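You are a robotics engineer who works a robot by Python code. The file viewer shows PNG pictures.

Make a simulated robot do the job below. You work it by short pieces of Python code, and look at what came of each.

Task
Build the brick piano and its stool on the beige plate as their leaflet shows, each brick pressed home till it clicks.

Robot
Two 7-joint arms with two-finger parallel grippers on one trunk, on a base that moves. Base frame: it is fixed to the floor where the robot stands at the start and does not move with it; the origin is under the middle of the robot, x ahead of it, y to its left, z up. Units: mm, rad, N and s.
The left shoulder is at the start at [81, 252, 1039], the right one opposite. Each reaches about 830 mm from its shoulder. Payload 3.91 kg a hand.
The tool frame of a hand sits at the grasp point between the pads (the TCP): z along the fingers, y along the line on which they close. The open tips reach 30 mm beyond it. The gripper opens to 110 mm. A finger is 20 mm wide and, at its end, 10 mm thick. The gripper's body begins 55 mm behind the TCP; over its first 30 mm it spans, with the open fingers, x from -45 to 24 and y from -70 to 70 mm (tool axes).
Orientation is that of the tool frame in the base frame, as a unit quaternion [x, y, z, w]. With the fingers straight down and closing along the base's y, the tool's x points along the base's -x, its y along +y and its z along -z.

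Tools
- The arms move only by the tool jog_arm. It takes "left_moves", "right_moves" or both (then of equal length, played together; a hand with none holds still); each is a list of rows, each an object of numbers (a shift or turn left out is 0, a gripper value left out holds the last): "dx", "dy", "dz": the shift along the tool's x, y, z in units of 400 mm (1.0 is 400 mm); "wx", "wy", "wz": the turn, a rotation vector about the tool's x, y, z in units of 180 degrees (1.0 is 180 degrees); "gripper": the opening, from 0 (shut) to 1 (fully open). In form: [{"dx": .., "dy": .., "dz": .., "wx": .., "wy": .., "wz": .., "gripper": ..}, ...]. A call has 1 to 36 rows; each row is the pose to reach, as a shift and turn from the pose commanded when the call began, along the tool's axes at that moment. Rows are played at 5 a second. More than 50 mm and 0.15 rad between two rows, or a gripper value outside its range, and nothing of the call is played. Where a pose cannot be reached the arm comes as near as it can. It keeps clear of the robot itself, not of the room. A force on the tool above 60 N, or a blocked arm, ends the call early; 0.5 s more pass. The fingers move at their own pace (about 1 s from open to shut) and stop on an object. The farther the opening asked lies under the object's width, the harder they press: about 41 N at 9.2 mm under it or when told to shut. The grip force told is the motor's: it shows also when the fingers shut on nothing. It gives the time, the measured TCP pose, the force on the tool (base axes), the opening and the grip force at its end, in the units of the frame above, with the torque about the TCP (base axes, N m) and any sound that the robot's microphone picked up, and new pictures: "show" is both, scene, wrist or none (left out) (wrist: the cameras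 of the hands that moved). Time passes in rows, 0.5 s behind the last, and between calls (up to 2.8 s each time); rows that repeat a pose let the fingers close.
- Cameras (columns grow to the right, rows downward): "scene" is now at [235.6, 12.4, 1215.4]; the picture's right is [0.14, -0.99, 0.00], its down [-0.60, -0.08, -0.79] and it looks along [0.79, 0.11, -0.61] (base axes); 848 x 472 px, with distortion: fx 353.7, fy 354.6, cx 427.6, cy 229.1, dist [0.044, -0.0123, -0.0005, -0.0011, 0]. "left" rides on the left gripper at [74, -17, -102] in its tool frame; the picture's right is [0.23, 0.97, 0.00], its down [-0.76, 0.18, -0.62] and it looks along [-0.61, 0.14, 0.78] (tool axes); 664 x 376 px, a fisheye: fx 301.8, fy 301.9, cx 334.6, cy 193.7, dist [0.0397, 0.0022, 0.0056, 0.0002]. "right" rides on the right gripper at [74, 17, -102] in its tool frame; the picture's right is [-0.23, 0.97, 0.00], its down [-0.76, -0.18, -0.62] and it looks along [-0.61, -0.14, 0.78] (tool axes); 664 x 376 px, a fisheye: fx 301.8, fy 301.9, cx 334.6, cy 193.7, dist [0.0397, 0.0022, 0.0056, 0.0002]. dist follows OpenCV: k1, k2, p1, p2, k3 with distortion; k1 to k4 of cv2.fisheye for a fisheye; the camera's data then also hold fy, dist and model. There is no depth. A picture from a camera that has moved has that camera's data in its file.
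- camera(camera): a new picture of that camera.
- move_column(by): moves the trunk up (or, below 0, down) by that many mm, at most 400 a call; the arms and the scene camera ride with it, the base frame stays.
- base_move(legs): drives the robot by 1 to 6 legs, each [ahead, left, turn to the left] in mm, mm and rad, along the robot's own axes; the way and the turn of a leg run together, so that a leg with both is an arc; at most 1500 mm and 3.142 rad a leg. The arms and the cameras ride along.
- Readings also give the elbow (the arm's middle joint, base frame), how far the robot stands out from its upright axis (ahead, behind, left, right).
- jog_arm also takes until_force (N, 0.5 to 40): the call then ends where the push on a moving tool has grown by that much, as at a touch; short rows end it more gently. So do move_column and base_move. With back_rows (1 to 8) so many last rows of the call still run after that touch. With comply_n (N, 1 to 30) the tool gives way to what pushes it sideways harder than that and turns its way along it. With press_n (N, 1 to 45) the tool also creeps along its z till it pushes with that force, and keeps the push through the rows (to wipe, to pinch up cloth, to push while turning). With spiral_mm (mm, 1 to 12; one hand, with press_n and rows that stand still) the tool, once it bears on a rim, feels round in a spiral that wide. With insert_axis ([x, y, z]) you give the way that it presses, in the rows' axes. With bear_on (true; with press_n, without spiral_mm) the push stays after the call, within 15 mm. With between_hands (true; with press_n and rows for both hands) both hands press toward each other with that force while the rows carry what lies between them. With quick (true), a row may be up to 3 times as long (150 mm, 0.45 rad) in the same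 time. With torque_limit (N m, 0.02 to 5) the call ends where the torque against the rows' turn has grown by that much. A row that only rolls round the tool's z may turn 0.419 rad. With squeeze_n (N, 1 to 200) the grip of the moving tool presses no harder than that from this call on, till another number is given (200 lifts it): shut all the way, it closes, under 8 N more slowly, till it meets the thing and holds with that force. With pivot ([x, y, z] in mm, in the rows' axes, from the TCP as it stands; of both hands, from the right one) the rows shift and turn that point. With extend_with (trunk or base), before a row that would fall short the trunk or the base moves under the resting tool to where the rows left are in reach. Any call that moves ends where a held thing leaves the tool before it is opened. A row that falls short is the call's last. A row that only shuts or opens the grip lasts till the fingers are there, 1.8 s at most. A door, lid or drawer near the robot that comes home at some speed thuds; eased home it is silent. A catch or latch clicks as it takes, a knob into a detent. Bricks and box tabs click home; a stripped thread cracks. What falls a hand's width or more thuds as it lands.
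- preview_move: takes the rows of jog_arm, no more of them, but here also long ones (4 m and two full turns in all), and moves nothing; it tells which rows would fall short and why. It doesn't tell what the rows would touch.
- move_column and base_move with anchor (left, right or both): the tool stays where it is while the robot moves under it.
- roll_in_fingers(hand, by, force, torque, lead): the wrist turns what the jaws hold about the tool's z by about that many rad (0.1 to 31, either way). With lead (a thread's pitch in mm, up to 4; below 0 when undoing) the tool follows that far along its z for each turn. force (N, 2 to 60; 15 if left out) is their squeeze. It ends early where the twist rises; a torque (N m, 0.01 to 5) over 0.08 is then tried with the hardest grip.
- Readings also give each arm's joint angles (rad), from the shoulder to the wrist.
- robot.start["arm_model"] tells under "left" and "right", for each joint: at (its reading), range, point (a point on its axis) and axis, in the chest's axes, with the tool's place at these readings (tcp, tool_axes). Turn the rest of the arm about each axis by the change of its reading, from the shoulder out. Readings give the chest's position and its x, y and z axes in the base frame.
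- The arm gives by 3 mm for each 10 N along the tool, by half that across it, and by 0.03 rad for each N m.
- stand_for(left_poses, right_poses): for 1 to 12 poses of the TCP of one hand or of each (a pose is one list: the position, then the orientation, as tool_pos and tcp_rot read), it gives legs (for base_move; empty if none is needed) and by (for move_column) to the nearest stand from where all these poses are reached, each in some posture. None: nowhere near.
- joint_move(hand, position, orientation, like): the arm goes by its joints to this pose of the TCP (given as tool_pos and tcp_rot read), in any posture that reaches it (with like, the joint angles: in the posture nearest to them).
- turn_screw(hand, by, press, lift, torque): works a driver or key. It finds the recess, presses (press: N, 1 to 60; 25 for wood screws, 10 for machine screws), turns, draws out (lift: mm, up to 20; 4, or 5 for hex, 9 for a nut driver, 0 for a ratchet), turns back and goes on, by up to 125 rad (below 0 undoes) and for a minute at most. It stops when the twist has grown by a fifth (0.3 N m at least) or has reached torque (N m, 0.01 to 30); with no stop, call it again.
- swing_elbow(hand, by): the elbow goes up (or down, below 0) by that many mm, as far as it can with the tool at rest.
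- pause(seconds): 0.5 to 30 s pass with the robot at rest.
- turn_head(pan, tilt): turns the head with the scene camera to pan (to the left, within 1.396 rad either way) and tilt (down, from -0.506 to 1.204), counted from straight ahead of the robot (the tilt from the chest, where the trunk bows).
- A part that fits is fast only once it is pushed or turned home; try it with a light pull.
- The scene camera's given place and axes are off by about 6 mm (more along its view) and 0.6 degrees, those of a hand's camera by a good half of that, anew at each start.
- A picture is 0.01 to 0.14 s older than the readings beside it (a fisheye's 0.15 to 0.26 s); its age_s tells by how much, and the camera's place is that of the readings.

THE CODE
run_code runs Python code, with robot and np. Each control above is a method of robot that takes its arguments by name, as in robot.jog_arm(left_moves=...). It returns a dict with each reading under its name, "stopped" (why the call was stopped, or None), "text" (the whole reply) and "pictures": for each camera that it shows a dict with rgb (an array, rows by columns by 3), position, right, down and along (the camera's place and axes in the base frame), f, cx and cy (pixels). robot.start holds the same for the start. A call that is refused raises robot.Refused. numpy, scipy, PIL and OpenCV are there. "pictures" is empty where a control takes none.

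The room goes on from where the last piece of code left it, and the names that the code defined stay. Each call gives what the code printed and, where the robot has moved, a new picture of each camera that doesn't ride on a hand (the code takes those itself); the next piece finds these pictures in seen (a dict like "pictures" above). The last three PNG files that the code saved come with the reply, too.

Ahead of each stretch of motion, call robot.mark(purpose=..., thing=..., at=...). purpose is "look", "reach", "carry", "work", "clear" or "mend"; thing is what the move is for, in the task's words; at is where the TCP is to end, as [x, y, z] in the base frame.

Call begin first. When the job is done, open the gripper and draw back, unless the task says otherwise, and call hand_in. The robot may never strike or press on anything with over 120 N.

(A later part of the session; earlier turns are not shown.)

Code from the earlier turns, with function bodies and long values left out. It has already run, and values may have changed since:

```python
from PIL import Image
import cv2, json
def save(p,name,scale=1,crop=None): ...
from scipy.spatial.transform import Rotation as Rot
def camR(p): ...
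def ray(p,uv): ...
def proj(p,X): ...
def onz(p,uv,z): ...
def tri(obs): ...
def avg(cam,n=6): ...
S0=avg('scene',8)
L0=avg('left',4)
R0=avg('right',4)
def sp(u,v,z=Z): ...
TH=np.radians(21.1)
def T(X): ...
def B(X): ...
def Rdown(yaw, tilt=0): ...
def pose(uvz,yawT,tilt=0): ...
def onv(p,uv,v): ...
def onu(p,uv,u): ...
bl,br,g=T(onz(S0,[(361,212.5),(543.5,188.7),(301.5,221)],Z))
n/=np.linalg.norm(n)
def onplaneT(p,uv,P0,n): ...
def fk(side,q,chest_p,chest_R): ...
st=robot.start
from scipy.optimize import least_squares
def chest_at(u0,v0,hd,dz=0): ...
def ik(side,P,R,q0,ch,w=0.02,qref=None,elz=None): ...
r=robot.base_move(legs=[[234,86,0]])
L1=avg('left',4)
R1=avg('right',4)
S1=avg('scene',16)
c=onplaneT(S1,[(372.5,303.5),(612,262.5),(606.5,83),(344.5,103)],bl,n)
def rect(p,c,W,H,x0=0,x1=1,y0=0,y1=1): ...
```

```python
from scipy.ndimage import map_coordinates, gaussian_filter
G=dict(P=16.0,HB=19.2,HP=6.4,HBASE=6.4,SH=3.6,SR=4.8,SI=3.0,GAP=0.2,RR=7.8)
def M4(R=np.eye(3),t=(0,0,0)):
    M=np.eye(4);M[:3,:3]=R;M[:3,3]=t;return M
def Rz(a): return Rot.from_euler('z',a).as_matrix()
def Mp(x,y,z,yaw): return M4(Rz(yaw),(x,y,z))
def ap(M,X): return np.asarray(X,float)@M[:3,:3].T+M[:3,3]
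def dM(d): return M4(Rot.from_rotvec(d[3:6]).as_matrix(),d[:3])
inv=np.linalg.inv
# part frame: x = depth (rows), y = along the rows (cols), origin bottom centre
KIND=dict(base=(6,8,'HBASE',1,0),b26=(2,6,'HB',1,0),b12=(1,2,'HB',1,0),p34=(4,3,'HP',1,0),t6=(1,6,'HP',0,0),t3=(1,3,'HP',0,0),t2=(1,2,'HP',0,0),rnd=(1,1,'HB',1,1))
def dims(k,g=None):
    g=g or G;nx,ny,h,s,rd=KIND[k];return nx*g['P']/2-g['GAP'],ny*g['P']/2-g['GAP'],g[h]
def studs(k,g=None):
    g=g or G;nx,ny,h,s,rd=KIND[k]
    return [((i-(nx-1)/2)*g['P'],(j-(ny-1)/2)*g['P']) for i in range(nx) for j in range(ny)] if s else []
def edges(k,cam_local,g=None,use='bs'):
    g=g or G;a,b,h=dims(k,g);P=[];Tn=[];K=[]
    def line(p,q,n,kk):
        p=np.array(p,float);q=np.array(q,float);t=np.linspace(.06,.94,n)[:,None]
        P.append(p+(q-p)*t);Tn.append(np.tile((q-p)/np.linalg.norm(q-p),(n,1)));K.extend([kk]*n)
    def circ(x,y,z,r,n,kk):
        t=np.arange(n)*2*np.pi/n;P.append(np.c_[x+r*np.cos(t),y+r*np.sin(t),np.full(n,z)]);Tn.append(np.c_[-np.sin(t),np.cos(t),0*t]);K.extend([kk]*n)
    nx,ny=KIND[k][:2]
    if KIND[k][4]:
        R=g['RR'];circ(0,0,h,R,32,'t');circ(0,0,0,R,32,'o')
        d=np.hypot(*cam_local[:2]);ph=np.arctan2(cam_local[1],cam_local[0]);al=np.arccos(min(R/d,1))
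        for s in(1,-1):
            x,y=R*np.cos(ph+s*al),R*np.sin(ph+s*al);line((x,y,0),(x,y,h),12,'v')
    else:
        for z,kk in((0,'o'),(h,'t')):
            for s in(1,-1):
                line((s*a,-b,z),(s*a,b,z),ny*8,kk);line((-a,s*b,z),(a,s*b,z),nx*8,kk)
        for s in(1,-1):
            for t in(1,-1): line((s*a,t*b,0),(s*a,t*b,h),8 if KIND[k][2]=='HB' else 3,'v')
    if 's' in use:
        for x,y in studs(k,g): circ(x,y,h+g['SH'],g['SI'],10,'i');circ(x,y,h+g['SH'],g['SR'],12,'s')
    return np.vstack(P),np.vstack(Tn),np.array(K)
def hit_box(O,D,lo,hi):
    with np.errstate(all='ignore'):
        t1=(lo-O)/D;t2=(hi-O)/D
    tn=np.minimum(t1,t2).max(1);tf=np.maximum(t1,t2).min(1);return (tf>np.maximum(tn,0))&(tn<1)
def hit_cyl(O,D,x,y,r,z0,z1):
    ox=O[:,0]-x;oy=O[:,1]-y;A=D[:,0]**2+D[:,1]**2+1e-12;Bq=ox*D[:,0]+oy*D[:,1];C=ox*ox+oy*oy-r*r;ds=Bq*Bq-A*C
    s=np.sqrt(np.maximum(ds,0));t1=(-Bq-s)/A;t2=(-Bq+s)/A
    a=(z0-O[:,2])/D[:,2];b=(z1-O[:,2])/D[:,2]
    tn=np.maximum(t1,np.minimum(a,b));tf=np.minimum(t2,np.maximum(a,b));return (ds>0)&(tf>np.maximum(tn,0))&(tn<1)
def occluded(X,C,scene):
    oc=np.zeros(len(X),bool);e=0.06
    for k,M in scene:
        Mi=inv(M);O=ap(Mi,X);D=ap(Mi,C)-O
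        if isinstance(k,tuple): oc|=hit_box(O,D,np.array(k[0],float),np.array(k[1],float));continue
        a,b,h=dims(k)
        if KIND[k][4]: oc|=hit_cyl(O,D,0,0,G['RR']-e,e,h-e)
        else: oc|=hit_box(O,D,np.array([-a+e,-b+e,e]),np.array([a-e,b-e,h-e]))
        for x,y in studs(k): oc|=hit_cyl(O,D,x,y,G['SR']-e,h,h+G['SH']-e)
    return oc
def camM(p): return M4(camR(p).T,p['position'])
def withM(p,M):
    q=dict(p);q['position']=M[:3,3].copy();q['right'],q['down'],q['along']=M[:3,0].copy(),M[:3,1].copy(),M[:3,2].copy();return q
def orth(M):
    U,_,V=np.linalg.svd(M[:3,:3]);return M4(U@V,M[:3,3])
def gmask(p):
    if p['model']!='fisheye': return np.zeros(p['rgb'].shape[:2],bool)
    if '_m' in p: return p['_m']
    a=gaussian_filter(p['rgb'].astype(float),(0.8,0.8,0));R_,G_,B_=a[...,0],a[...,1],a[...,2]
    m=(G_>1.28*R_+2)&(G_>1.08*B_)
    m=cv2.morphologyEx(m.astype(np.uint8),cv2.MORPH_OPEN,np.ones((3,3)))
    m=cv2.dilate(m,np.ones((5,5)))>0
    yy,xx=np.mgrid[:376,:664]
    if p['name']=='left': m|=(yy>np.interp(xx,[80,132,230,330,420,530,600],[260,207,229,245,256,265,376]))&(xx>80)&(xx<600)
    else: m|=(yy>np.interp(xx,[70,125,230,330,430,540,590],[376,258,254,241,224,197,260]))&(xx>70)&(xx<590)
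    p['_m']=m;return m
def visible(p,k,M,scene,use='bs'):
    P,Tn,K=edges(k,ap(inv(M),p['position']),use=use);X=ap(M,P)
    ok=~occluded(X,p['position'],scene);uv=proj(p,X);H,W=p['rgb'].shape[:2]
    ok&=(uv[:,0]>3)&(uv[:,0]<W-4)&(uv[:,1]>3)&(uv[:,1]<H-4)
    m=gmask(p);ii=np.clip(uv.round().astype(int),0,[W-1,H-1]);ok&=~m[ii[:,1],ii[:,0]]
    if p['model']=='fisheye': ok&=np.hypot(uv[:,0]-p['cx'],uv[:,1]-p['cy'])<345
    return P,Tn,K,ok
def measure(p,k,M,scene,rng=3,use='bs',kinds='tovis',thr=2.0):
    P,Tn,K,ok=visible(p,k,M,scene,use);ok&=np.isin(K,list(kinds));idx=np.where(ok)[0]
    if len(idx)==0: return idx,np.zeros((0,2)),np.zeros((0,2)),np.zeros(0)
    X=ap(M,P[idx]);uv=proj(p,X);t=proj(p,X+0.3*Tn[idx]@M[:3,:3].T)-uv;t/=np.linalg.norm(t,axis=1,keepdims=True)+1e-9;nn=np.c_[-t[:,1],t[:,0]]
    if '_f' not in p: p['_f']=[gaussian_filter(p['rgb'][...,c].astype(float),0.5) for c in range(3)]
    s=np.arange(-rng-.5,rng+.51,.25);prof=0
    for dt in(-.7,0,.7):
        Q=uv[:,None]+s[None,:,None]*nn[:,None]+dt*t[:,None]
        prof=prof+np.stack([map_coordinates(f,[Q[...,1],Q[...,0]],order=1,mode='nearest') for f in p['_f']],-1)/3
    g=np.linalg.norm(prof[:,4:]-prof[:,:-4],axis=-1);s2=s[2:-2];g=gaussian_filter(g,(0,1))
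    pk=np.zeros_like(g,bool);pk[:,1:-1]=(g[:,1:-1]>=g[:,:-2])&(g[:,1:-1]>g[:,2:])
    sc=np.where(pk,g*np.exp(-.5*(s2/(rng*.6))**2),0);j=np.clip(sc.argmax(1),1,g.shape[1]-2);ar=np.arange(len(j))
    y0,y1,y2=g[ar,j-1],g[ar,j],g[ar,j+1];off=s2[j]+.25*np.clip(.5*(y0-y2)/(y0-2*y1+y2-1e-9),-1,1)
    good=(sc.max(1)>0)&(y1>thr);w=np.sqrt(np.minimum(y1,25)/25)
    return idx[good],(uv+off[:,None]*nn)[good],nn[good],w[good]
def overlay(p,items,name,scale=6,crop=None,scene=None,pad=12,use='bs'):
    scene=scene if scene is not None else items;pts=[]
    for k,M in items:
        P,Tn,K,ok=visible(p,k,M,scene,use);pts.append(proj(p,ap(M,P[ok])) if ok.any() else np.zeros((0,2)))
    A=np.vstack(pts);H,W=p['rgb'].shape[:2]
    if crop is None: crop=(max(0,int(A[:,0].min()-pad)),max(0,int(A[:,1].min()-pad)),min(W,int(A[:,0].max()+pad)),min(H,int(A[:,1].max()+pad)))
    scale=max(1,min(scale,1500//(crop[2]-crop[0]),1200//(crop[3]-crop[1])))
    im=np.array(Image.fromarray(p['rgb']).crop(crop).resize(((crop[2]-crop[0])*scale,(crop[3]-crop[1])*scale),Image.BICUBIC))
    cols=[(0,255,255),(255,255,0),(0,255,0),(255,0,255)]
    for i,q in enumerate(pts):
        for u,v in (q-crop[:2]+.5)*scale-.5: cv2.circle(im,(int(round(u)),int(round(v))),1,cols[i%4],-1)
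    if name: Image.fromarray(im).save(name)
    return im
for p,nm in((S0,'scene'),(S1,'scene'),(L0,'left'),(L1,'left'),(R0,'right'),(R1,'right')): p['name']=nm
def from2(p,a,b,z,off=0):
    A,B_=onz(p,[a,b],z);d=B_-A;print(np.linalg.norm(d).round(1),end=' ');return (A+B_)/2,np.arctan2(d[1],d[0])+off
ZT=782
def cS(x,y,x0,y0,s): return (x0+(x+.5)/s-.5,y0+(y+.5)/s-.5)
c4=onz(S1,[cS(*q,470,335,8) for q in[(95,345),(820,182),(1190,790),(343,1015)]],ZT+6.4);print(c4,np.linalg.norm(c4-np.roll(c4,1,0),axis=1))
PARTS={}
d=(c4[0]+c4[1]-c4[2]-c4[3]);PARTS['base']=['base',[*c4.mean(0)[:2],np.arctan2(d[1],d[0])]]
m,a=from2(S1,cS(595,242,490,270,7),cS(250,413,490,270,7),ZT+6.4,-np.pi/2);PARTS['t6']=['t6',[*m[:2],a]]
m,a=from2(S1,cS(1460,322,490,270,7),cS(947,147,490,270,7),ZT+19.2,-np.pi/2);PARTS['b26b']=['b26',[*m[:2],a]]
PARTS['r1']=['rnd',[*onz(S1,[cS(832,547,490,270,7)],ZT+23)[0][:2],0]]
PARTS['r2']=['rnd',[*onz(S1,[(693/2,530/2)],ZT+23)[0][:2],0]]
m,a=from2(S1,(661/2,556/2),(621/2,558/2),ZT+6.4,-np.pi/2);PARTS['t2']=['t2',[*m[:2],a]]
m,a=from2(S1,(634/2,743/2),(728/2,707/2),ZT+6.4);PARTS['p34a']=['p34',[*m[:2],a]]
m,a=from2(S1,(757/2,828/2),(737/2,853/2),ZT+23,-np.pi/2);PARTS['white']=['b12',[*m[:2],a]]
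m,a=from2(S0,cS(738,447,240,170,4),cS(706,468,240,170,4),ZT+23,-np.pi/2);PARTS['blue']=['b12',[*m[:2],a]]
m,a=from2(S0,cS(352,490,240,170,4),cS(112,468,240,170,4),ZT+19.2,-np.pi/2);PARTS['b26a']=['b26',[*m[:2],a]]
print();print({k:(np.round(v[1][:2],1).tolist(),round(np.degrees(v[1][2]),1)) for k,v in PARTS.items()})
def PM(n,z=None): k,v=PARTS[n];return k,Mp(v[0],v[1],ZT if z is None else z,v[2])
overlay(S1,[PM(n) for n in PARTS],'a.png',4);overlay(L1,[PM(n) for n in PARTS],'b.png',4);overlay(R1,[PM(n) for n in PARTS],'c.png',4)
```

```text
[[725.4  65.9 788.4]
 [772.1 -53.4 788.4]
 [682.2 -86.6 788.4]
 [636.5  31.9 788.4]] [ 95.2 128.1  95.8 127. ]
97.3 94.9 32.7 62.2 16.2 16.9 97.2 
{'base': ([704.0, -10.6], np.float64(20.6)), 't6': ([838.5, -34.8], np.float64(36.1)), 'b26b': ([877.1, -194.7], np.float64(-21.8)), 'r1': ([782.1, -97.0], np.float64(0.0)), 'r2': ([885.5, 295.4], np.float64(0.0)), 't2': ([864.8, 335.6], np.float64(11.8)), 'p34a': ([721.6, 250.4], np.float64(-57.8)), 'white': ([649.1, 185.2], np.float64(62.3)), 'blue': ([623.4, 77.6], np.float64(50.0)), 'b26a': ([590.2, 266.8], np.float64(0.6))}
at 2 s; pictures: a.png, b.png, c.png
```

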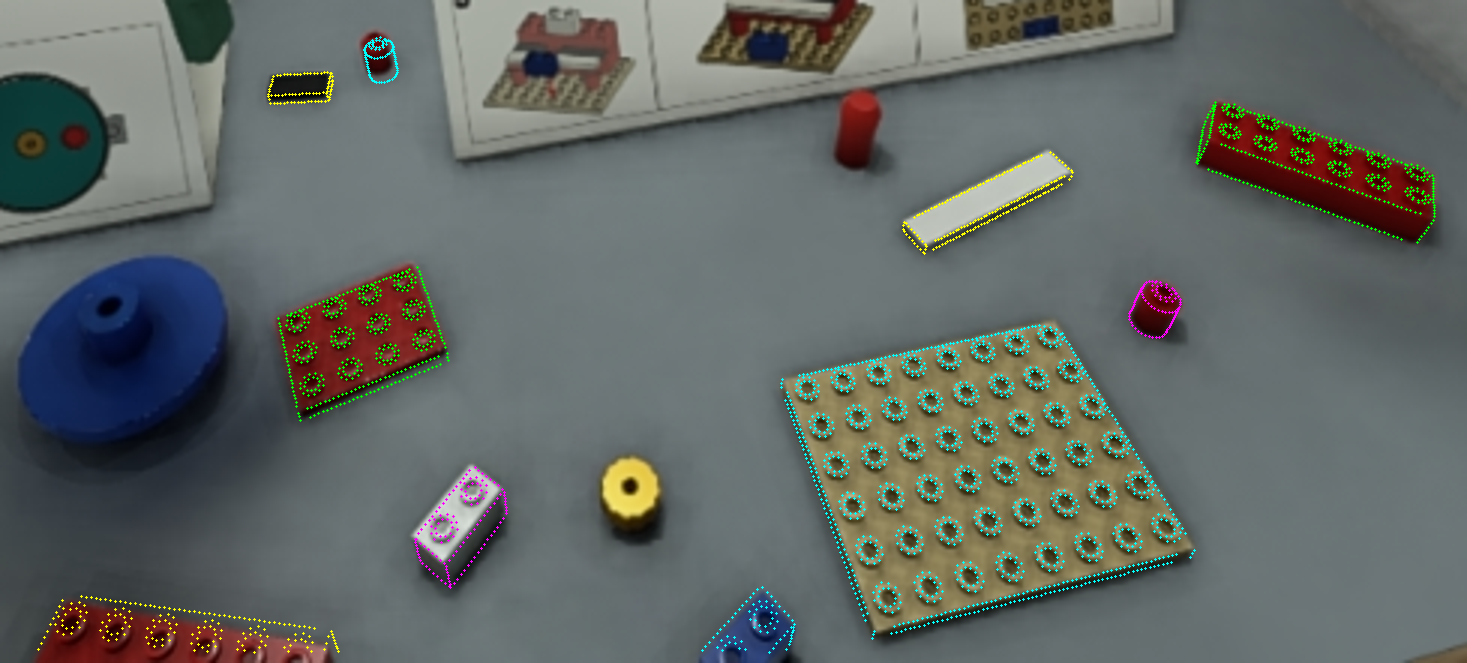

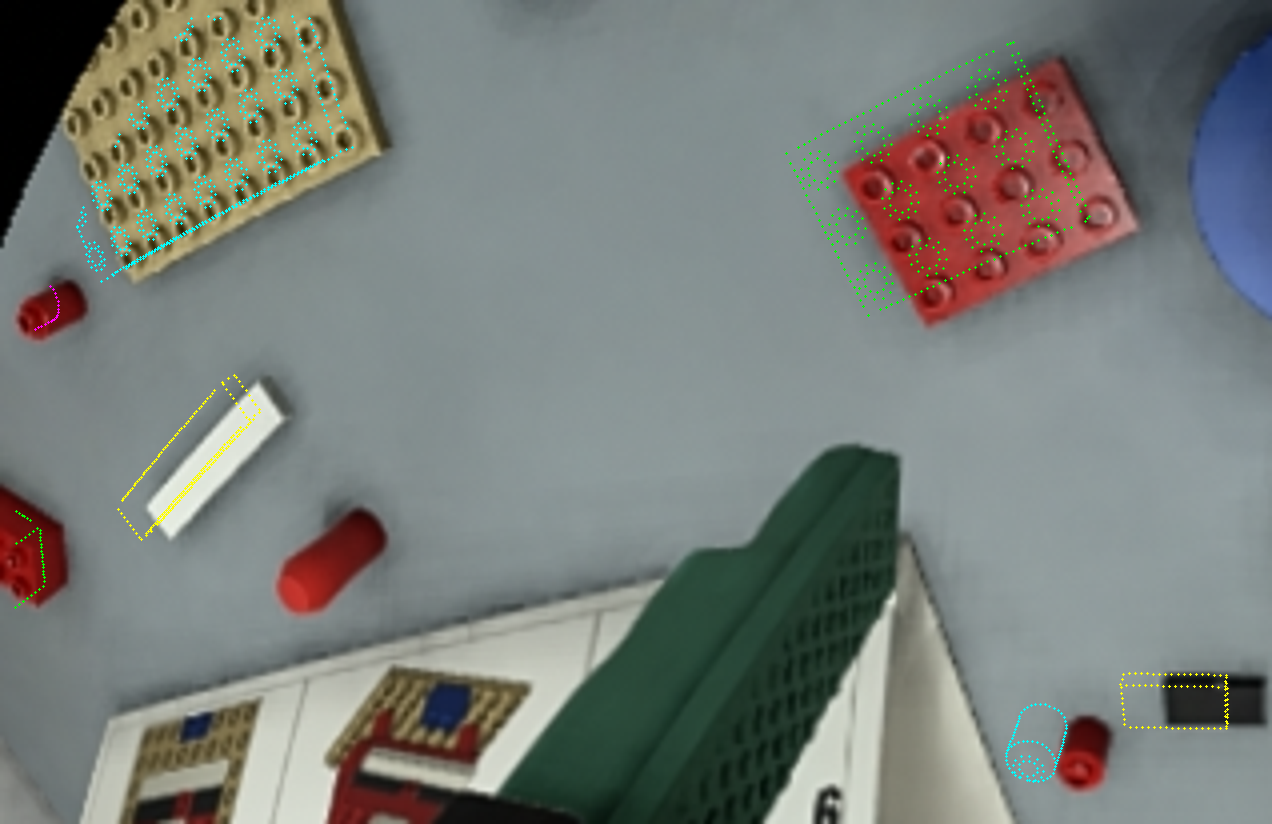

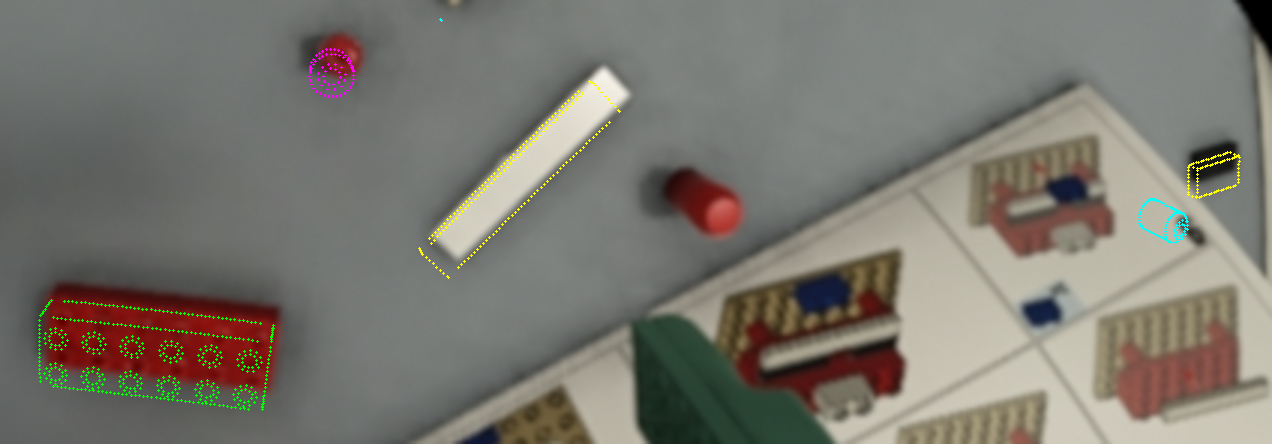

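```python
h2=lambda x,y:(x/2-.25,y/2-.25)
a0=lambda x,y:cS(x,y,240,170,4);a1=lambda x,y:cS(x,y,470,335,8);c1=lambda x,y:cS(x,y,490,270,7);l1=lambda x,y:cS(x,y,195,0,7)
PIC=dict(S0=S0,S1=S1,L0=L0,L1=L1,R0=R0,R1=R1)
OB={'pbl':dict(S1=a1(95,345),S0=a0(783,320),L1=h2(190,77),R0=h2(1070,248)),
'pbr':dict(S1=a1(820,182),S0=a0(1042,280),L1=h2(70,139)),
'pfr':dict(S1=a1(1190,790),S0=a0(1128,424),L0=h2(166,333)),
'pfl':dict(S1=a1(343,1015),S0=a0(840,472),R0=h2(1040,134)),
'qbl':dict(S1=h2(627,711),L1=l1(628,400),L0=h2(645,466),R0=h2(1275,212)),
'qbr':dict(S1=h2(718,679),L1=l1(260,572),R0=h2(1227,256),S0=a0(439,244)),
'qfr':dict(S1=h2(739,735),L1=l1(108,303),L0=h2(538,445),R0=h2(1214,220)),
'qfl':dict(S1=h2(643,774),L1=l1(487,100),L0=h2(615,420),R0=h2(1266,176)),
'trb':dict(S1=c1(563,215),R1=h2(759,173),L1=h2(86,268),R0=h2(901,428)),
'trf':dict(S1=c1(617,268),R1=h2(741,156),L1=h2(74,254),R0=h2(892,418)),
'tlf':dict(S1=c1(275,443),R1=h2(857,44),L1=h2(130,191)),
'tlb':dict(S1=c1(223,387),R1=h2(874,63),L1=h2(143,208)),
'r1':dict(S1=c1(832,547),R1=h2(680,36),L1=h2(16,160),R0=h2(872,357)),
'r2':dict(S1=h2(692,527),L1=l1(523,1353),S0=a0(402,71)),
't2':dict(S1=h2(641,557.5),L1=l1(762,1233),R1=h2(1265,107),R0=h2(1263,340)),
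'lbl':dict(S1=h2(746,607),S0=a0(485,171),R1=h2(1177,56),R0=h2(1205,323)),
'lbr':dict(S1=h2(1224,524),S0=a0(1214,74),R1=h2(658,340),L1=h2(55,358)),
'gbr':dict(S1=h2(583,638),S0=a0(245,204),L1=h2(656,235),R0=h2(1282,395)),
'yel':dict(S1=h2(861,826),L0=h2(409,376),R0=h2(1150,171),S0=a0(630,380)),
'w1':dict(S1=h2(757,828),L0=h2(497,380),S0=a0(486,375),R0=h2(1217,153)),
'w2':dict(S1=h2(737,853),L0=h2(511,360),S0=a0(459,398),R0=h2(1228,134)),
'bbl':dict(S1=c1(955,105),R1=h2(634,261),S0=a0(1231,118)),
'bbr':dict(S1=c1(1462,275),R1=h2(485,243)),
'hub':dict(S1=h2(515,706),L1=h2(684,99),L0=h2(727,497)),
'teal':dict(S1=h2(196,826),L1=h2(1024,46),S0=h2(346,528)),
}
names=list(OB);X0=np.array([tri([(PIC[k],v) for k,v in OB[n_].items()])[0] for n_ in names])
cams=['scene','left','right'];pk=list(PIC)
def corr(x,k):
    p=PIC[k];i=cams.index(p['name']);j=pk.index(k)
    return withM(p,orth(camM(p))@dM(x[6*i:6*i+6])@dM(x[18+6*j:24+6*j]))
def f(x):
    X=x[54:].reshape(-1,3);Q={k:corr(x,k) for k in pk};e=[]
    for n_,Xi in zip(names,X):
        for k,uv in OB[n_].items(): e+=list((proj(Q[k],Xi)[0]-uv)/.5)
    e+=list(x[:6]/[4,4,6,.008,.008,.008]);e+=list(x[6:18]/np.tile([2.5,2.5,3,.005,.005,.005],2));e+=list(x[18:54]/np.tile([.7,.7,.7,.002,.002,.002],6))
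    return e
s=least_squares(f,np.r_[np.zeros(54),X0.ravel()],loss='soft_l1',x_scale='jac');x=s.x
for i in range(3): print(cams[i],x[6*i:6*i+3],np.degrees(x[6*i+3:6*i+6]).round(2).tolist())
for j in range(6): print(pk[j],x[18+6*j:21+6*j],np.degrees(x[21+6*j:24+6*j]).round(2).tolist())
X=x[54:].reshape(-1,3)
for n_,Xi in zip(names,X): print(n_,Xi,T(Xi),[(k,round(float(np.linalg.norm(proj(corr(x,k),Xi)[0]-uv)),1)) for k,uv in OB[n_].items()])
print(np.linalg.norm(X[:4]-np.roll(X[:4],1,0),axis=1),np.linalg.norm(X[4:8]-np.roll(X[4:8],1,0),axis=1),np.linalg.norm(X[8:12]-np.roll(X[8:12],1,0),axis=1))
xBA=x
```

```text
scene [-10.2   0.9   0.4] [-0.33, 0.2, -0.18]
left [-1.  -1.2 -2.9] [0.04, -0.17, 0.02]
right [0.3 1.5 2.3] [-0.1, 0.26, 0.24]
S0 [ 0.1  0.2 -0.3] [-0.05, 0.02, -0.04]
S1 [-0.2 -0.1  0.3] [0.03, -0.01, 0.03]
L0 [0.1 0.2 0.2] [-0.02, 0.01, 0.06]
L1 [-0.1 -0.3 -0.3] [0.03, -0.04, -0.06]
R0 [-0.   0.1  0. ] [-0.04, 0.02, -0.02]
R1 [ 0.1 -0.   0.1] [0.03, 0.01, 0.06]
pbl [725.   73.1 783.6] [ 702.7 -192.8  783.6] [('S1', 1.0), ('S0', 0.2), ('L1', 0.4), ('R0', 0.2)]
pbr [770.8 -46.5 782.7] [ 702.4 -320.9  782.7] [('S1', 0.4), ('S0', 0.5), ('L1', 1.1)]
pfr [681.1 -80.6 782.5] [ 606.4 -320.4  782.5] [('S1', 0.1), ('S0', 0.3), ('L0', 0.4)]
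pfl [634.5  39.3 783.9] [ 606.1 -191.8  783.9] [('S1', 0.3), ('S0', 0.5), ('R0', 0.7)]
qbl [723.4 299.8 781.8] [782.8  19.3 781.8] [('S1', 1.5), ('L1', 0.1), ('L0', 0.3), ('R0', 1.9)]
qbr [758.4 247.6 782.2] [796.7 -42.  782.2] [('S1', 0.6), ('L1', 0.7), ('R0', 1.3), ('S0', 0.2)]
qfr [720.1 220.7 781.9] [751.2 -53.3 781.9] [('S1', 1.1), ('L1', 0.7), ('L0', 0.3), ('R0', 0.2)]
qfl [684.  272.5 782.5] [736.2   8.  782.5] [('S1', 0.6), ('L1', 0.5), ('L0', 1.1), ('R0', 0.4)]
trb [871.5 -61.7 784.1] [ 790.9 -371.3  784.1] [('S1', 0.6), ('R1', 0.2), ('L1', 0.4), ('R0', 0.4)]
trf [858.6 -70.5 784.2] [ 775.7 -374.9  784.2] [('S1', 0.1), ('R1', 0.3), ('L1', 0.7), ('R0', 0.2)]
tlf [802.6   7.6 783.8] [ 751.5 -281.9  783.8] [('S1', 0.6), ('R1', 0.2), ('L1', 0.2)]
tlb [814.9  16.7 783.5] [ 766.3 -277.7  783.5] [('S1', 0.2), ('R1', 0.4), ('L1', 0.3)]
r1 [779.6 -90.5 799.2] [ 694.8 -365.1  799.2] [('S1', 1.4), ('R1', 0.7), ('L1', 0.4), ('R0', 0.3)]
r2 [887.3 307.  799.1] [938.3 -33.  799.1] [('S1', 0.5), ('L1', 0.3), ('S0', 0.2)]
t2 [863.8 345.  781.8] [930.   10.9 781.8] [('S1', 0.2), ('L1', 0.1), ('R1', 0.1), ('R0', 0.2)]
lbl [824.6 244.2 781.4] [857.2 -69.  781.4] [('S1', 0.2), ('S0', 0.4), ('R1', 0.2), ('R0', 0.6)]
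lbr [ 975.9 -150.4  783.7] [ 856.3 -491.7  783.7] [('S1', 0.4), ('S0', 0.1), ('R1', 1.2), ('L1', 0.6)]
gbr [782.5 357.9 777.2] [858.9  52.2 777.2] [('S1', 0.8), ('S0', 0.3), ('L1', 0.3), ('R0', 65.0)]
yel [667.1 132.  792.7] [ 669.9 -117.1  792.7] [('S1', 0.5), ('L0', 1.0), ('R0', 0.6), ('S0', 0.4)]
w1 [655.4 191.4 797.4] [680.4 -57.3 797.4] [('S1', 0.5), ('L0', 0.7), ('S0', 0.5), ('R0', 0.1)]
w2 [641.1 199.3 797. ] [669.8 -44.8 797. ] [('S1', 0.7), ('L0', 2.7), ('S0', 0.2), ('R0', 0.4)]
bbl [ 906.5 -148.9  797.9] [ 792.1 -465.2  797.9] [('S1', 0.2), ('R1', 0.1), ('S0', 0.4)]
bbr [ 869.3 -236.7  799.9] [ 725.8 -533.8  799.9] [('S1', 0.2), ('R1', 0.3)]
hub [695.6 351.4 824.1] [775.5  77.4 824.1] [('S1', 0.6), ('L1', 0.2), ('L0', 0.7)]
teal [620.8 512.2 787.8] [763.6 254.4 787.8] [('S1', 0.3), ('L1', 0.2), ('S0', 0.5)]
[ 96.6 128.1  96.  128.6] [47.9 62.9 46.8 63.1] [96.8 15.6 96.1 15.3]
at 2 s; pictures: none, as the robot has not moved
```

```python
ZT=777.
Q={k:corr(xBA,k) for k in pk}
s1,s0,l0=Q['S1'],Q['S0'],Q['L0']
c4=X[:4];d=(c4[0]+c4[1]-c4[2]-c4[3]);PARTS['base']=['base',[*c4.mean(0)[:2],np.arctan2(d[1],d[0])]]
c4=X[4:8];d=(c4[1]+c4[2]-c4[0]-c4[3]);PARTS['p34a']=['p34',[*c4.mean(0)[:2],np.arctan2(d[1],d[0])]]
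m,a=from2(s1,cS(595,242,490,270,7),cS(250,413,490,270,7),ZT+6.4,-np.pi/2);PARTS['t6']=['t6',[*m[:2],a]]
m,a=from2(s1,cS(1460,322,490,270,7),cS(947,147,490,270,7),ZT+19.2,-np.pi/2);PARTS['b26b']=['b26',[*m[:2],a]]
PARTS['r1']=['rnd',[*X[12][:2],0]];PARTS['r2']=['rnd',[*X[13][:2],0]];PARTS['t2'][1][:2]=X[14][:2]
PARTS['white'][1][:2]=(X[19]+X[20])[:2]/2
m,a=from2(s0,a0(738,447),a0(706,468),ZT+23,-np.pi/2);PARTS['blue']=['b12',[*m[:2],a]]
m,a=from2(s0,a0(352,490),a0(112,468),ZT+19.2,-np.pi/2);PARTS['b26a']=['b26',[*m[:2],a]]
l5=lambda x,y:cS(x,y,520,50,5)
c4=onz(l0,[l5(*q) for q in[(518,385),(540,535),(437,603),(402,470)]],ZT+6.4);print(np.linalg.norm(c4-np.roll(c4,1,0),axis=1));d=c4[1]+c4[2]-c4[0]-c4[3]
PARTS['p34b']=['p34',[*c4.mean(0)[:2],np.arctan2(d[1],d[0])]]
m,a=from2(l0,l5(588,315),l5(694,240),ZT+6.4,-np.pi/2);PARTS['t3']=['t3',[*m[:2],a]]
USE=dict(S0=['base','t6','b26b','r1','r2','t2','p34a','white','blue','b26a'],S1=['base','t6','b26b','r1','r2','t2','p34a','white','blue','b26a'],L0=['white','b26a','p34a','p34b','t3','base','r1'],L1=['base','t6','r1','r2','t2','p34a'],R0=['base','blue','white','p34a','r1','t2'],R1=['b26b','r1','t6','t2'])
pn=list(PARTS);gk=['P','HB','HP','HBASE','SH','SR','SI','GAP','RR']
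y=np.r_[xBA[:54],ZT,[G[k] for k in gk],np.ravel([PARTS[n_][1] for n_ in pn])];G0=dict(G)
def unpack(y):
    g=dict(zip(gk,y[55:64]));v=y[64:].reshape(-1,3)
    return {k:corr(y,k) for k in pk},g,{n_:Mp(a[0],a[1],y[54],a[2]) for n_,a in zip(pn,v)}
for it,rg in enumerate((3,2,1.5)):
    Q,g,Ms=unpack(y);G.update(g);meas=[]
    for k in pk:
        for n_ in USE[k]:
            kk=PARTS[n_][0];idx,uv,nn,w=measure(Q[k],kk,Ms[n_],[(kk,Ms[n_])],rg if it else 2.5,use='bs' if k in('S1','L1','L0') else 'b',kinds='tovi')
            if len(idx): meas.append((k,n_,idx,uv,nn,w,ap(inv(Ms[n_]),Q[k]['position'])))
    def f2(y):
        Q,g,Ms=unpack(y);e=[]
        for k,n_,idx,uv,nn,w,cl in meas:
            P=edges(PARTS[n_][0],cl,g)[0][idx];e.append(((proj(Q[k],ap(Ms[n_],P))-uv)*nn).sum(1)*w/.4)
        e+=[y[:6]/[4,4,6,.008,.008,.008],y[6:18]/np.tile([2.5,2.5,3,.005,.005,.005],2),y[18:54]/np.tile([.7,.7,.7,.002,.002,.002],6),(y[55:64]-[G0[k] for k in gk])/1.0,y[64:].reshape(-1,3)[[pn.index('r1'),pn.index('r2')],2]]
        return np.concatenate(e)
    s=least_squares(f2,y,loss='soft_l1',x_scale='jac',max_nfev=5);y=s.x;print(it,s.cost,len(s.fun))
Q,g,Ms=unpack(y);G.update(g);print(y[54],{k:round(v,2) for k,v in g.items()})
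for i in range(3): print(cams[i],y[6*i:6*i+3],np.degrees(y[6*i+3:6*i+6]).round(2).tolist())
for n_,a in zip(pn,y[64:].reshape(-1,3)): print(n_,a[:2],T([a[0],a[1],0])[:2],round(np.degrees(a[2]-TH),1))
overlay(Q['S1'],[(PARTS[n_][0],Ms[n_]) for n_ in USE['S1']],'a.png',4);overlay(Q['L1'],[(PARTS[n_][0],Ms[n_]) for n_ in USE['L1']],'b.png',4);overlay(Q['L0'],[(PARTS[n_][0],Ms[n_]) for n_ in ['p34b','t3']],'c.png',8)
```

```text
98.0 95.9 16.9 96.9 [47.7 68.  45.2 65.1]
47.9 0 6304.364180497002 7422
1 4193.819380164783 7217
2 2845.303468803986 7132
778.1016337555785 {'P': np.float64(16.1), 'HB': np.float64(18.02), 'HP': np.float64(4.89), 'HBASE': np.float64(3.38), 'SH': np.float64(5.15), 'SR': np.float64(4.8), 'SI': np.float64(2.6), 'GAP': np.float64(0.3), 'RR': np.float64(7.45)}
scene [-9.4 -0.7  0.8] [-0.57, 0.01, 0.06]
left [ 0.  -4.4 -2.2] [-0.18, 0.01, 0.06]
right [0.1 2.9 1.9] [-0.4, 0.44, 0.31]
base [701.8  -2.8] [ 653.7 -255.2] -0.2
t6 [835.2 -25.1] [ 770.2 -324.1] 14.8
b26b [ 872.3 -186. ] [ 746.9 -487.6] -42.9
r1 [778.1 -89.1] [ 693.9 -363.2] -22.1
r2 [886. 309.] [937.8 -30.7] -21.2
t2 [861.5 346.8] [928.5  13.4] -9.3
p34a [719.7 262. ] [765.7 -14.7] -76.2
white [646.2 196.5] [673.6 -49.3] 40.7
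blue [618.3  86.2] [ 607.9 -142.2] 27.2
b26a [583.3 276.9] [643.9  48.3] -22.4
p34b [464.9 695. ] [683.9 481. ] 35.7
t3 [383.6 713.5] [614.7 527.6] 48.4
at 2 s; pictures: a.png, b.png, c.png
```

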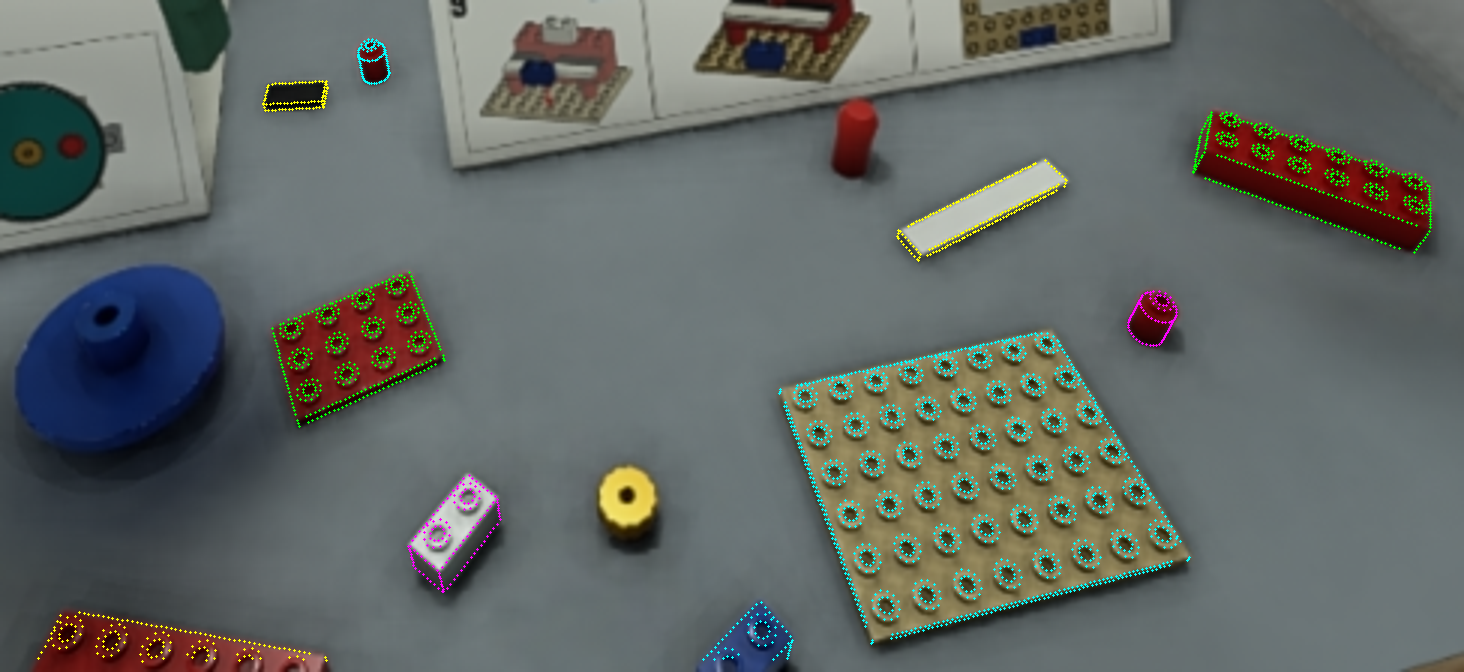

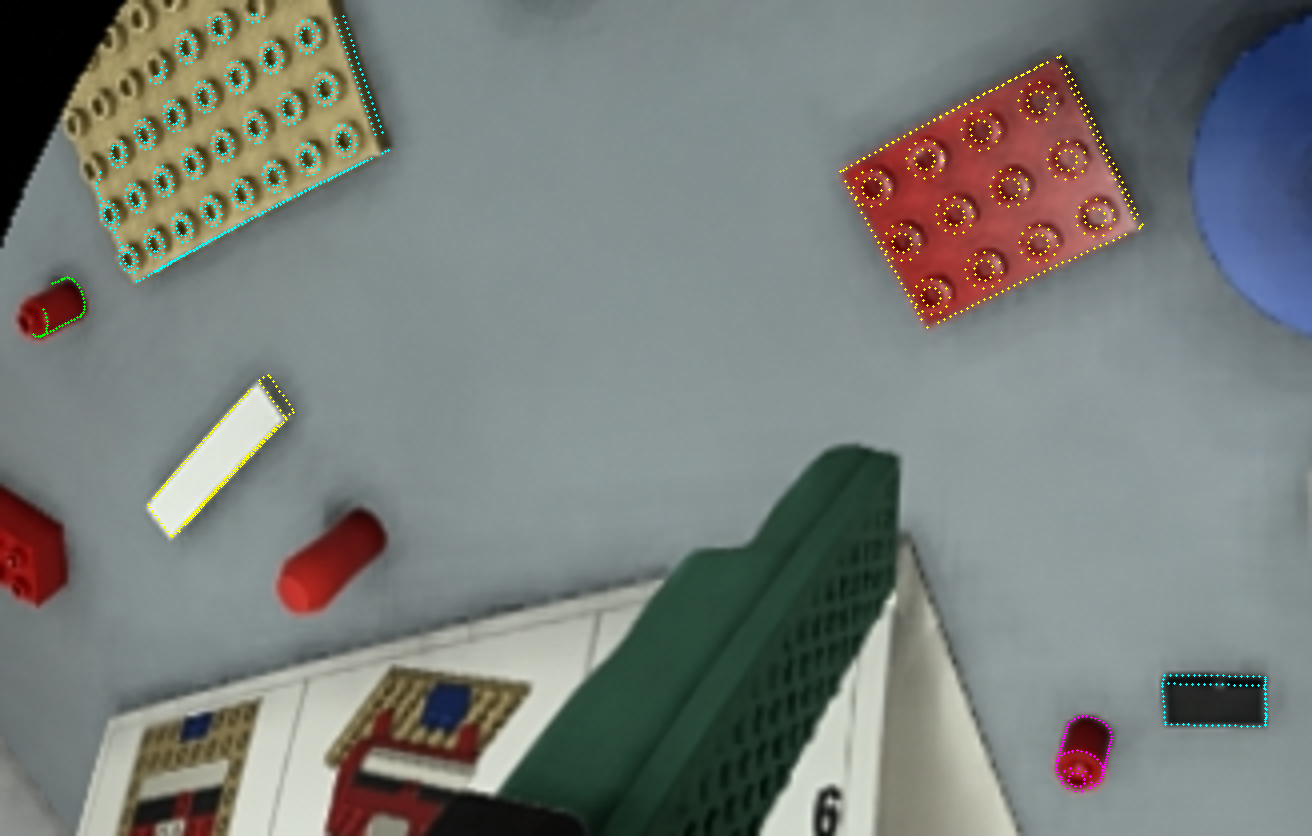

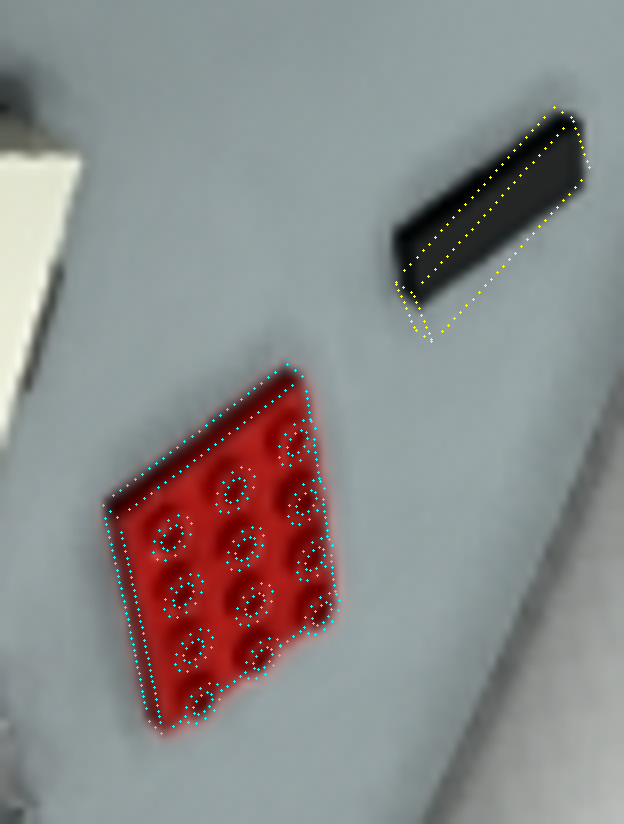

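```python
from scipy.interpolate import BSpline
yBA=y.copy();G.update(P=16.0,HB=19.2,HP=6.4,HBASE=6.4,SH=3.6,SR=4.8,SI=2.8,GAP=0.2,RR=7.8)
WM={n_:(PARTS[n_][0],Ms[n_].copy()) for n_ in pn}
def tcpM(r,side): return M4(Rot.from_quat(r[side+'_tcp_rot']).as_matrix(),r[side+'_tool_pos'])
LAST=r
for side,p0,p1 in(('left',L0,L1),('right',R0,R1)):
    for rr,p in((st,p0),(r,p1)): print(side,(inv(tcpM(rr,side))@camM(p)).round(3).tolist()[:3])
CMD={s_:tcpM(r,s_) for s_ in('left','right')};GRIP={'left':1.0,'right':1.0}
for s_ in CMD: CMD[s_][:3,:3]=Rz(0.003)@Rot.from_quat([0,1,0,0]).as_matrix()
def TP(u,v,z,yawT=0,tilt=0): return M4(Rdown(TH+np.radians(yawT),np.radians(tilt)).as_matrix(),B([u,v,z]))
def up(M,dz): N=M.copy();N[2,3]+=dz;return N
def rowof(M0,M,g=None):
    D=inv(M0)@M;w=Rot.from_matrix(D[:3,:3]).as_rotvec()/np.pi;t=D[:3,3]/400
    d=dict(dx=float(t[0]),dy=float(t[1]),dz=float(t[2]),wx=float(w[0]),wy=float(w[1]),wz=float(w[2]))
    if g is not None: d['gripper']=float(np.clip(g,0,1))
    return d
def path(M0,ctrl,step=40,astep=.125,n=None,nmin=1,acc=2.5):
    Ms_=[M0]+list(ctrl);k=min(2,len(Ms_)-1);N=len(Ms_)
    C=np.array([np.r_[M[:3,3],Rot.from_matrix(M0[:3,:3].T@M[:3,:3]).as_rotvec()] for M in Ms_])
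    kn=np.r_[[0]*k,np.linspace(0,1,N-k+1),[1]*k];D=BSpline(kn,C,k)(np.linspace(0,1,600))
    dd=np.diff(D,axis=0);c=np.r_[0,np.cumsum(np.maximum(np.linalg.norm(dd[:,:3],axis=1)/step,np.linalg.norm(dd[:,3:],axis=1)/astep)+1e-9)]
    def prof(m): i=np.arange(m)+.5;return np.minimum(1,np.minimum(i+.5,m-i)/acc)
    if n is None:
        n=nmin
        while prof(n).sum()<c[-1]: n+=1
    s=np.cumsum(prof(n));s=s/s[-1]*c[-1]
    E=np.stack([np.interp(s,c,D[:,j]) for j in range(6)],1)
    return [M4(M0[:3,:3]@Rot.from_rotvec(e[3:]).as_matrix(),e[:3]) for e in E]
def status(r,sides=('left','right')):
    print('t',r['time_s'],'stopped:',r['stopped'])
    for s_ in sides:
        M=tcpM(r,s_);E=inv(CMD[s_])@M
        print(s_,'T',T(M[:3,3]),'vs cmd',T(M[:3,3]-CMD[s_][:3,3]),np.degrees(Rot.from_matrix(E[:3,:3]).as_rotvec()).round(2).tolist(),'F',T(r[s_+'_contact_force']),'tq',r[s_+'_torque'],'w',r[s_+'_width'],'gf',r[s_+'_grasp_force'],'elbow',T(r[s_+'_elbow']).round(),'q',np.round(r[s_+'_joint angles'],2).tolist())
    known=('time_s','left_','right_','trunk','robot x','stands','chest','head')
    for l in r['text'].split('\n'):
        if not l.startswith(known): print('  >>',l)
    print('  stands out',r['stands out'],'chest',r['chest position'])
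def mkrows(side,poses,g=None,gspan=(0,.7)):
    n=len(poses);g0=GRIP[side];rows=[]
    for i,M in enumerate(poses):
        gi=None
        if g is not None: gi=g0+(g-g0)*np.clip(((i+1)/n-gspan[0])/(gspan[1]-gspan[0]+1e-9),0,1)
        rows.append(rowof(CMD[side],M,gi))
    return rows
def play(moves,grip={},gspan=(0,.7),quiet=False,**kw):
    global LAST
    n=max(len(v) for v in moves.values());a={}
    for s_,ps in moves.items():
        ps=list(ps)+[ps[-1]]*(n-len(ps));a[s_+'_moves']=mkrows(s_,ps,grip.get(s_),gspan.get(s_,(0,.7)) if isinstance(gspan,dict) else gspan)
    r=robot.jog_arm(**a,**kw);LAST=r
    for s_,ps in moves.items():
        CMD[s_]=orth(ps[-1])
        if s_ in grip: GRIP[s_]=grip[s_]
    if not quiet: status(r,list(moves))
    return r
def prev(moves):
    n=max(len(v) for v in moves.values())
    print(n,'rows;',robot.preview_move(**{s_+'_moves':mkrows(s_,list(ps)+[ps[-1]]*(n-len(ps))) for s_,ps in moves.items()})['text'])
def mark(p,thing,M): robot.mark(purpose=p,thing=thing,at=[float(round(v,1)) for v in M[:3,3]])
FLIP=M4(Rot.from_quat([0,1,0,0]).as_matrix())
def grasp_on(Mpart,tip,yaw=0,tilt=0,dx=0,dy=0):
    # tool pose with the finger tips' middle 'tip' mm over the part's bottom
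    return Mpart@M4(Rz(np.radians(yaw)),(dx,dy,tip))@M4(Rot.from_euler('y',-np.radians(tilt)).as_matrix())@FLIP@M4(t=(0,0,-30))
g1=grasp_on(WM['b26b'][1],8);h1=up(g1,32)
P1=path(CMD['right'],[up(g1,110),h1]);prev({'right':P1})
ch=(np.array(r['chest position']),np.array(r['chest axes']).T);q=r['right_joint angles']
for M in P1[1::2]+[g1]:
    q,e,er,pts=ik('right',M[:3,3],M[:3,:3],q,ch,w=0.01);print(T(M[:3,3]),T(pts[3]),q.round(2).tolist(),round(e,1))
```

```text
left [[0.228, -0.761, -0.607, 73.6], [0.974, 0.178, 0.143, -15.1], [-0.0, -0.624, 0.782, -102.8]]
left [[0.227, -0.763, -0.606, 72.664], [0.974, 0.178, 0.141, -15.909], [0.0, -0.622, 0.783, -101.1]]
right [[-0.228, -0.762, -0.606, 74.3], [0.974, -0.177, -0.143, 16.3], [0.002, -0.623, 0.782, -101.8]]
right [[-0.229, -0.761, -0.607, 73.531], [0.973, -0.179, -0.142, 17.494], [0.0, -0.623, 0.782, -102.6]]
8 rows; every row is in reach
[ 728.8 -420.4 1004.9] [ 459.  -515.9 1079.4] [2.27, 0.55, -1.25, 1.35, -1.56, 1.96, -2.22] 0.0
[ 739.3 -459.2  944.4] [ 449.9 -526.8 1051.1] [2.17, 0.6, -1.29, 1.3, -1.64, 1.85, -2.18] 0.0
[ 746.1 -484.6  877. ] [ 444.5 -530.9 1021. ] [2.07, 0.62, -1.33, 1.26, -1.7, 1.73, -2.15] 0.0
[ 746.9 -487.6  848.1] [ 442.9 -531.  1008. ] [2.03, 0.62, -1.34, 1.25, -1.72, 1.68, -2.15] 0.0
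[ 746.9 -487.6  816.1] [ 441.5 -530.1  993.7] [1.98, 0.62, -1.36, 1.24, -1.74, 1.63, -2.16] 0.0
at 2 s; pictures: scene
```

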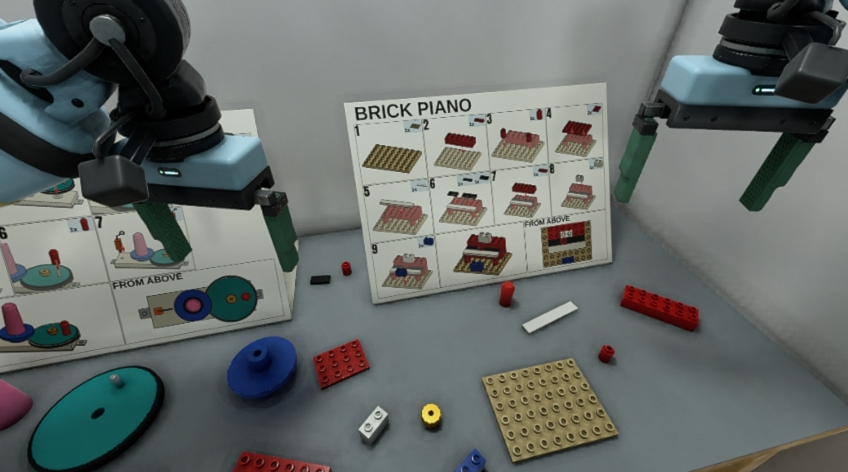

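```python
for a,b in((L0,R0),(L1,R1),(S0,R0),(S1,R1)): print((inv(camM(a))@camM(b))[:3,3].round(2).tolist(),np.degrees(Rot.from_matrix((inv(camM(a))@camM(b))[:3,:3]).as_rotvec()).round(3).tolist())
mark('reach','red 2x6 brick (step 2)',g1)
r=play({'right':P1})
LOG=[]
def snap(cam,n=3,tag=''):
    p=avg(cam,n);p['name']=cam;p['tag']=tag;p['read']={k:v for k,v in LAST.items() if k not in('pictures','text')};p['cmd']={k:v.copy() for k,v in CMD.items()};LOG.append(p);return p
MOUNT={c_:dM(yBA[6*i:6*i+6]) for i,c_ in enumerate(cams)}
def cal(p): return withM(p,orth(camM(p))@MOUNT[p['name']])
p=snap('right',4,'hover b26b');save(p,'r.png',2)
overlay(cal(p),[WM['b26b']],'a.png',6)
print((inv(tcpM(r,'right'))@camM(p))[:3,3],(inv(CMD['right'])@camM(p))[:3,3])
```

```text
[-435.48, 27.97, -46.29] [0.06, -16.51, 20.553]
[-436.66, 27.41, -47.34] [-0.089, -16.384, 20.61]
[225.05, -87.16, 235.68] [-21.752, -20.043, -162.749]
[225.85, -87.24, 235.43] [-21.655, -19.919, -162.704]
t 4.1 stopped: None
right T [ 748.4 -486.2  848.3] vs cmd [1.5 1.3 0.2] [-0.02, -0.11, -0.28] F [-0.4 -0.5  0.9] tq [-0.02, 0.03, 0.01] w 110.1 gf 0.0 elbow [ 443. -532. 1035.] q [2.14, 0.63, -1.54, 1.24, -1.6, 1.59, -2.15]
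  >> right joints allow a turn about the tool's z of: [5.061, -0.698]
  stands out [687.0, 316.0, 564.0, 493.0] chest [300.7, 85.8, 1049.3]
[  74.1   17.  -102.2] [  74.2   18.6 -102.3]
at 4 s; pictures: scene, r.png, a.png
```

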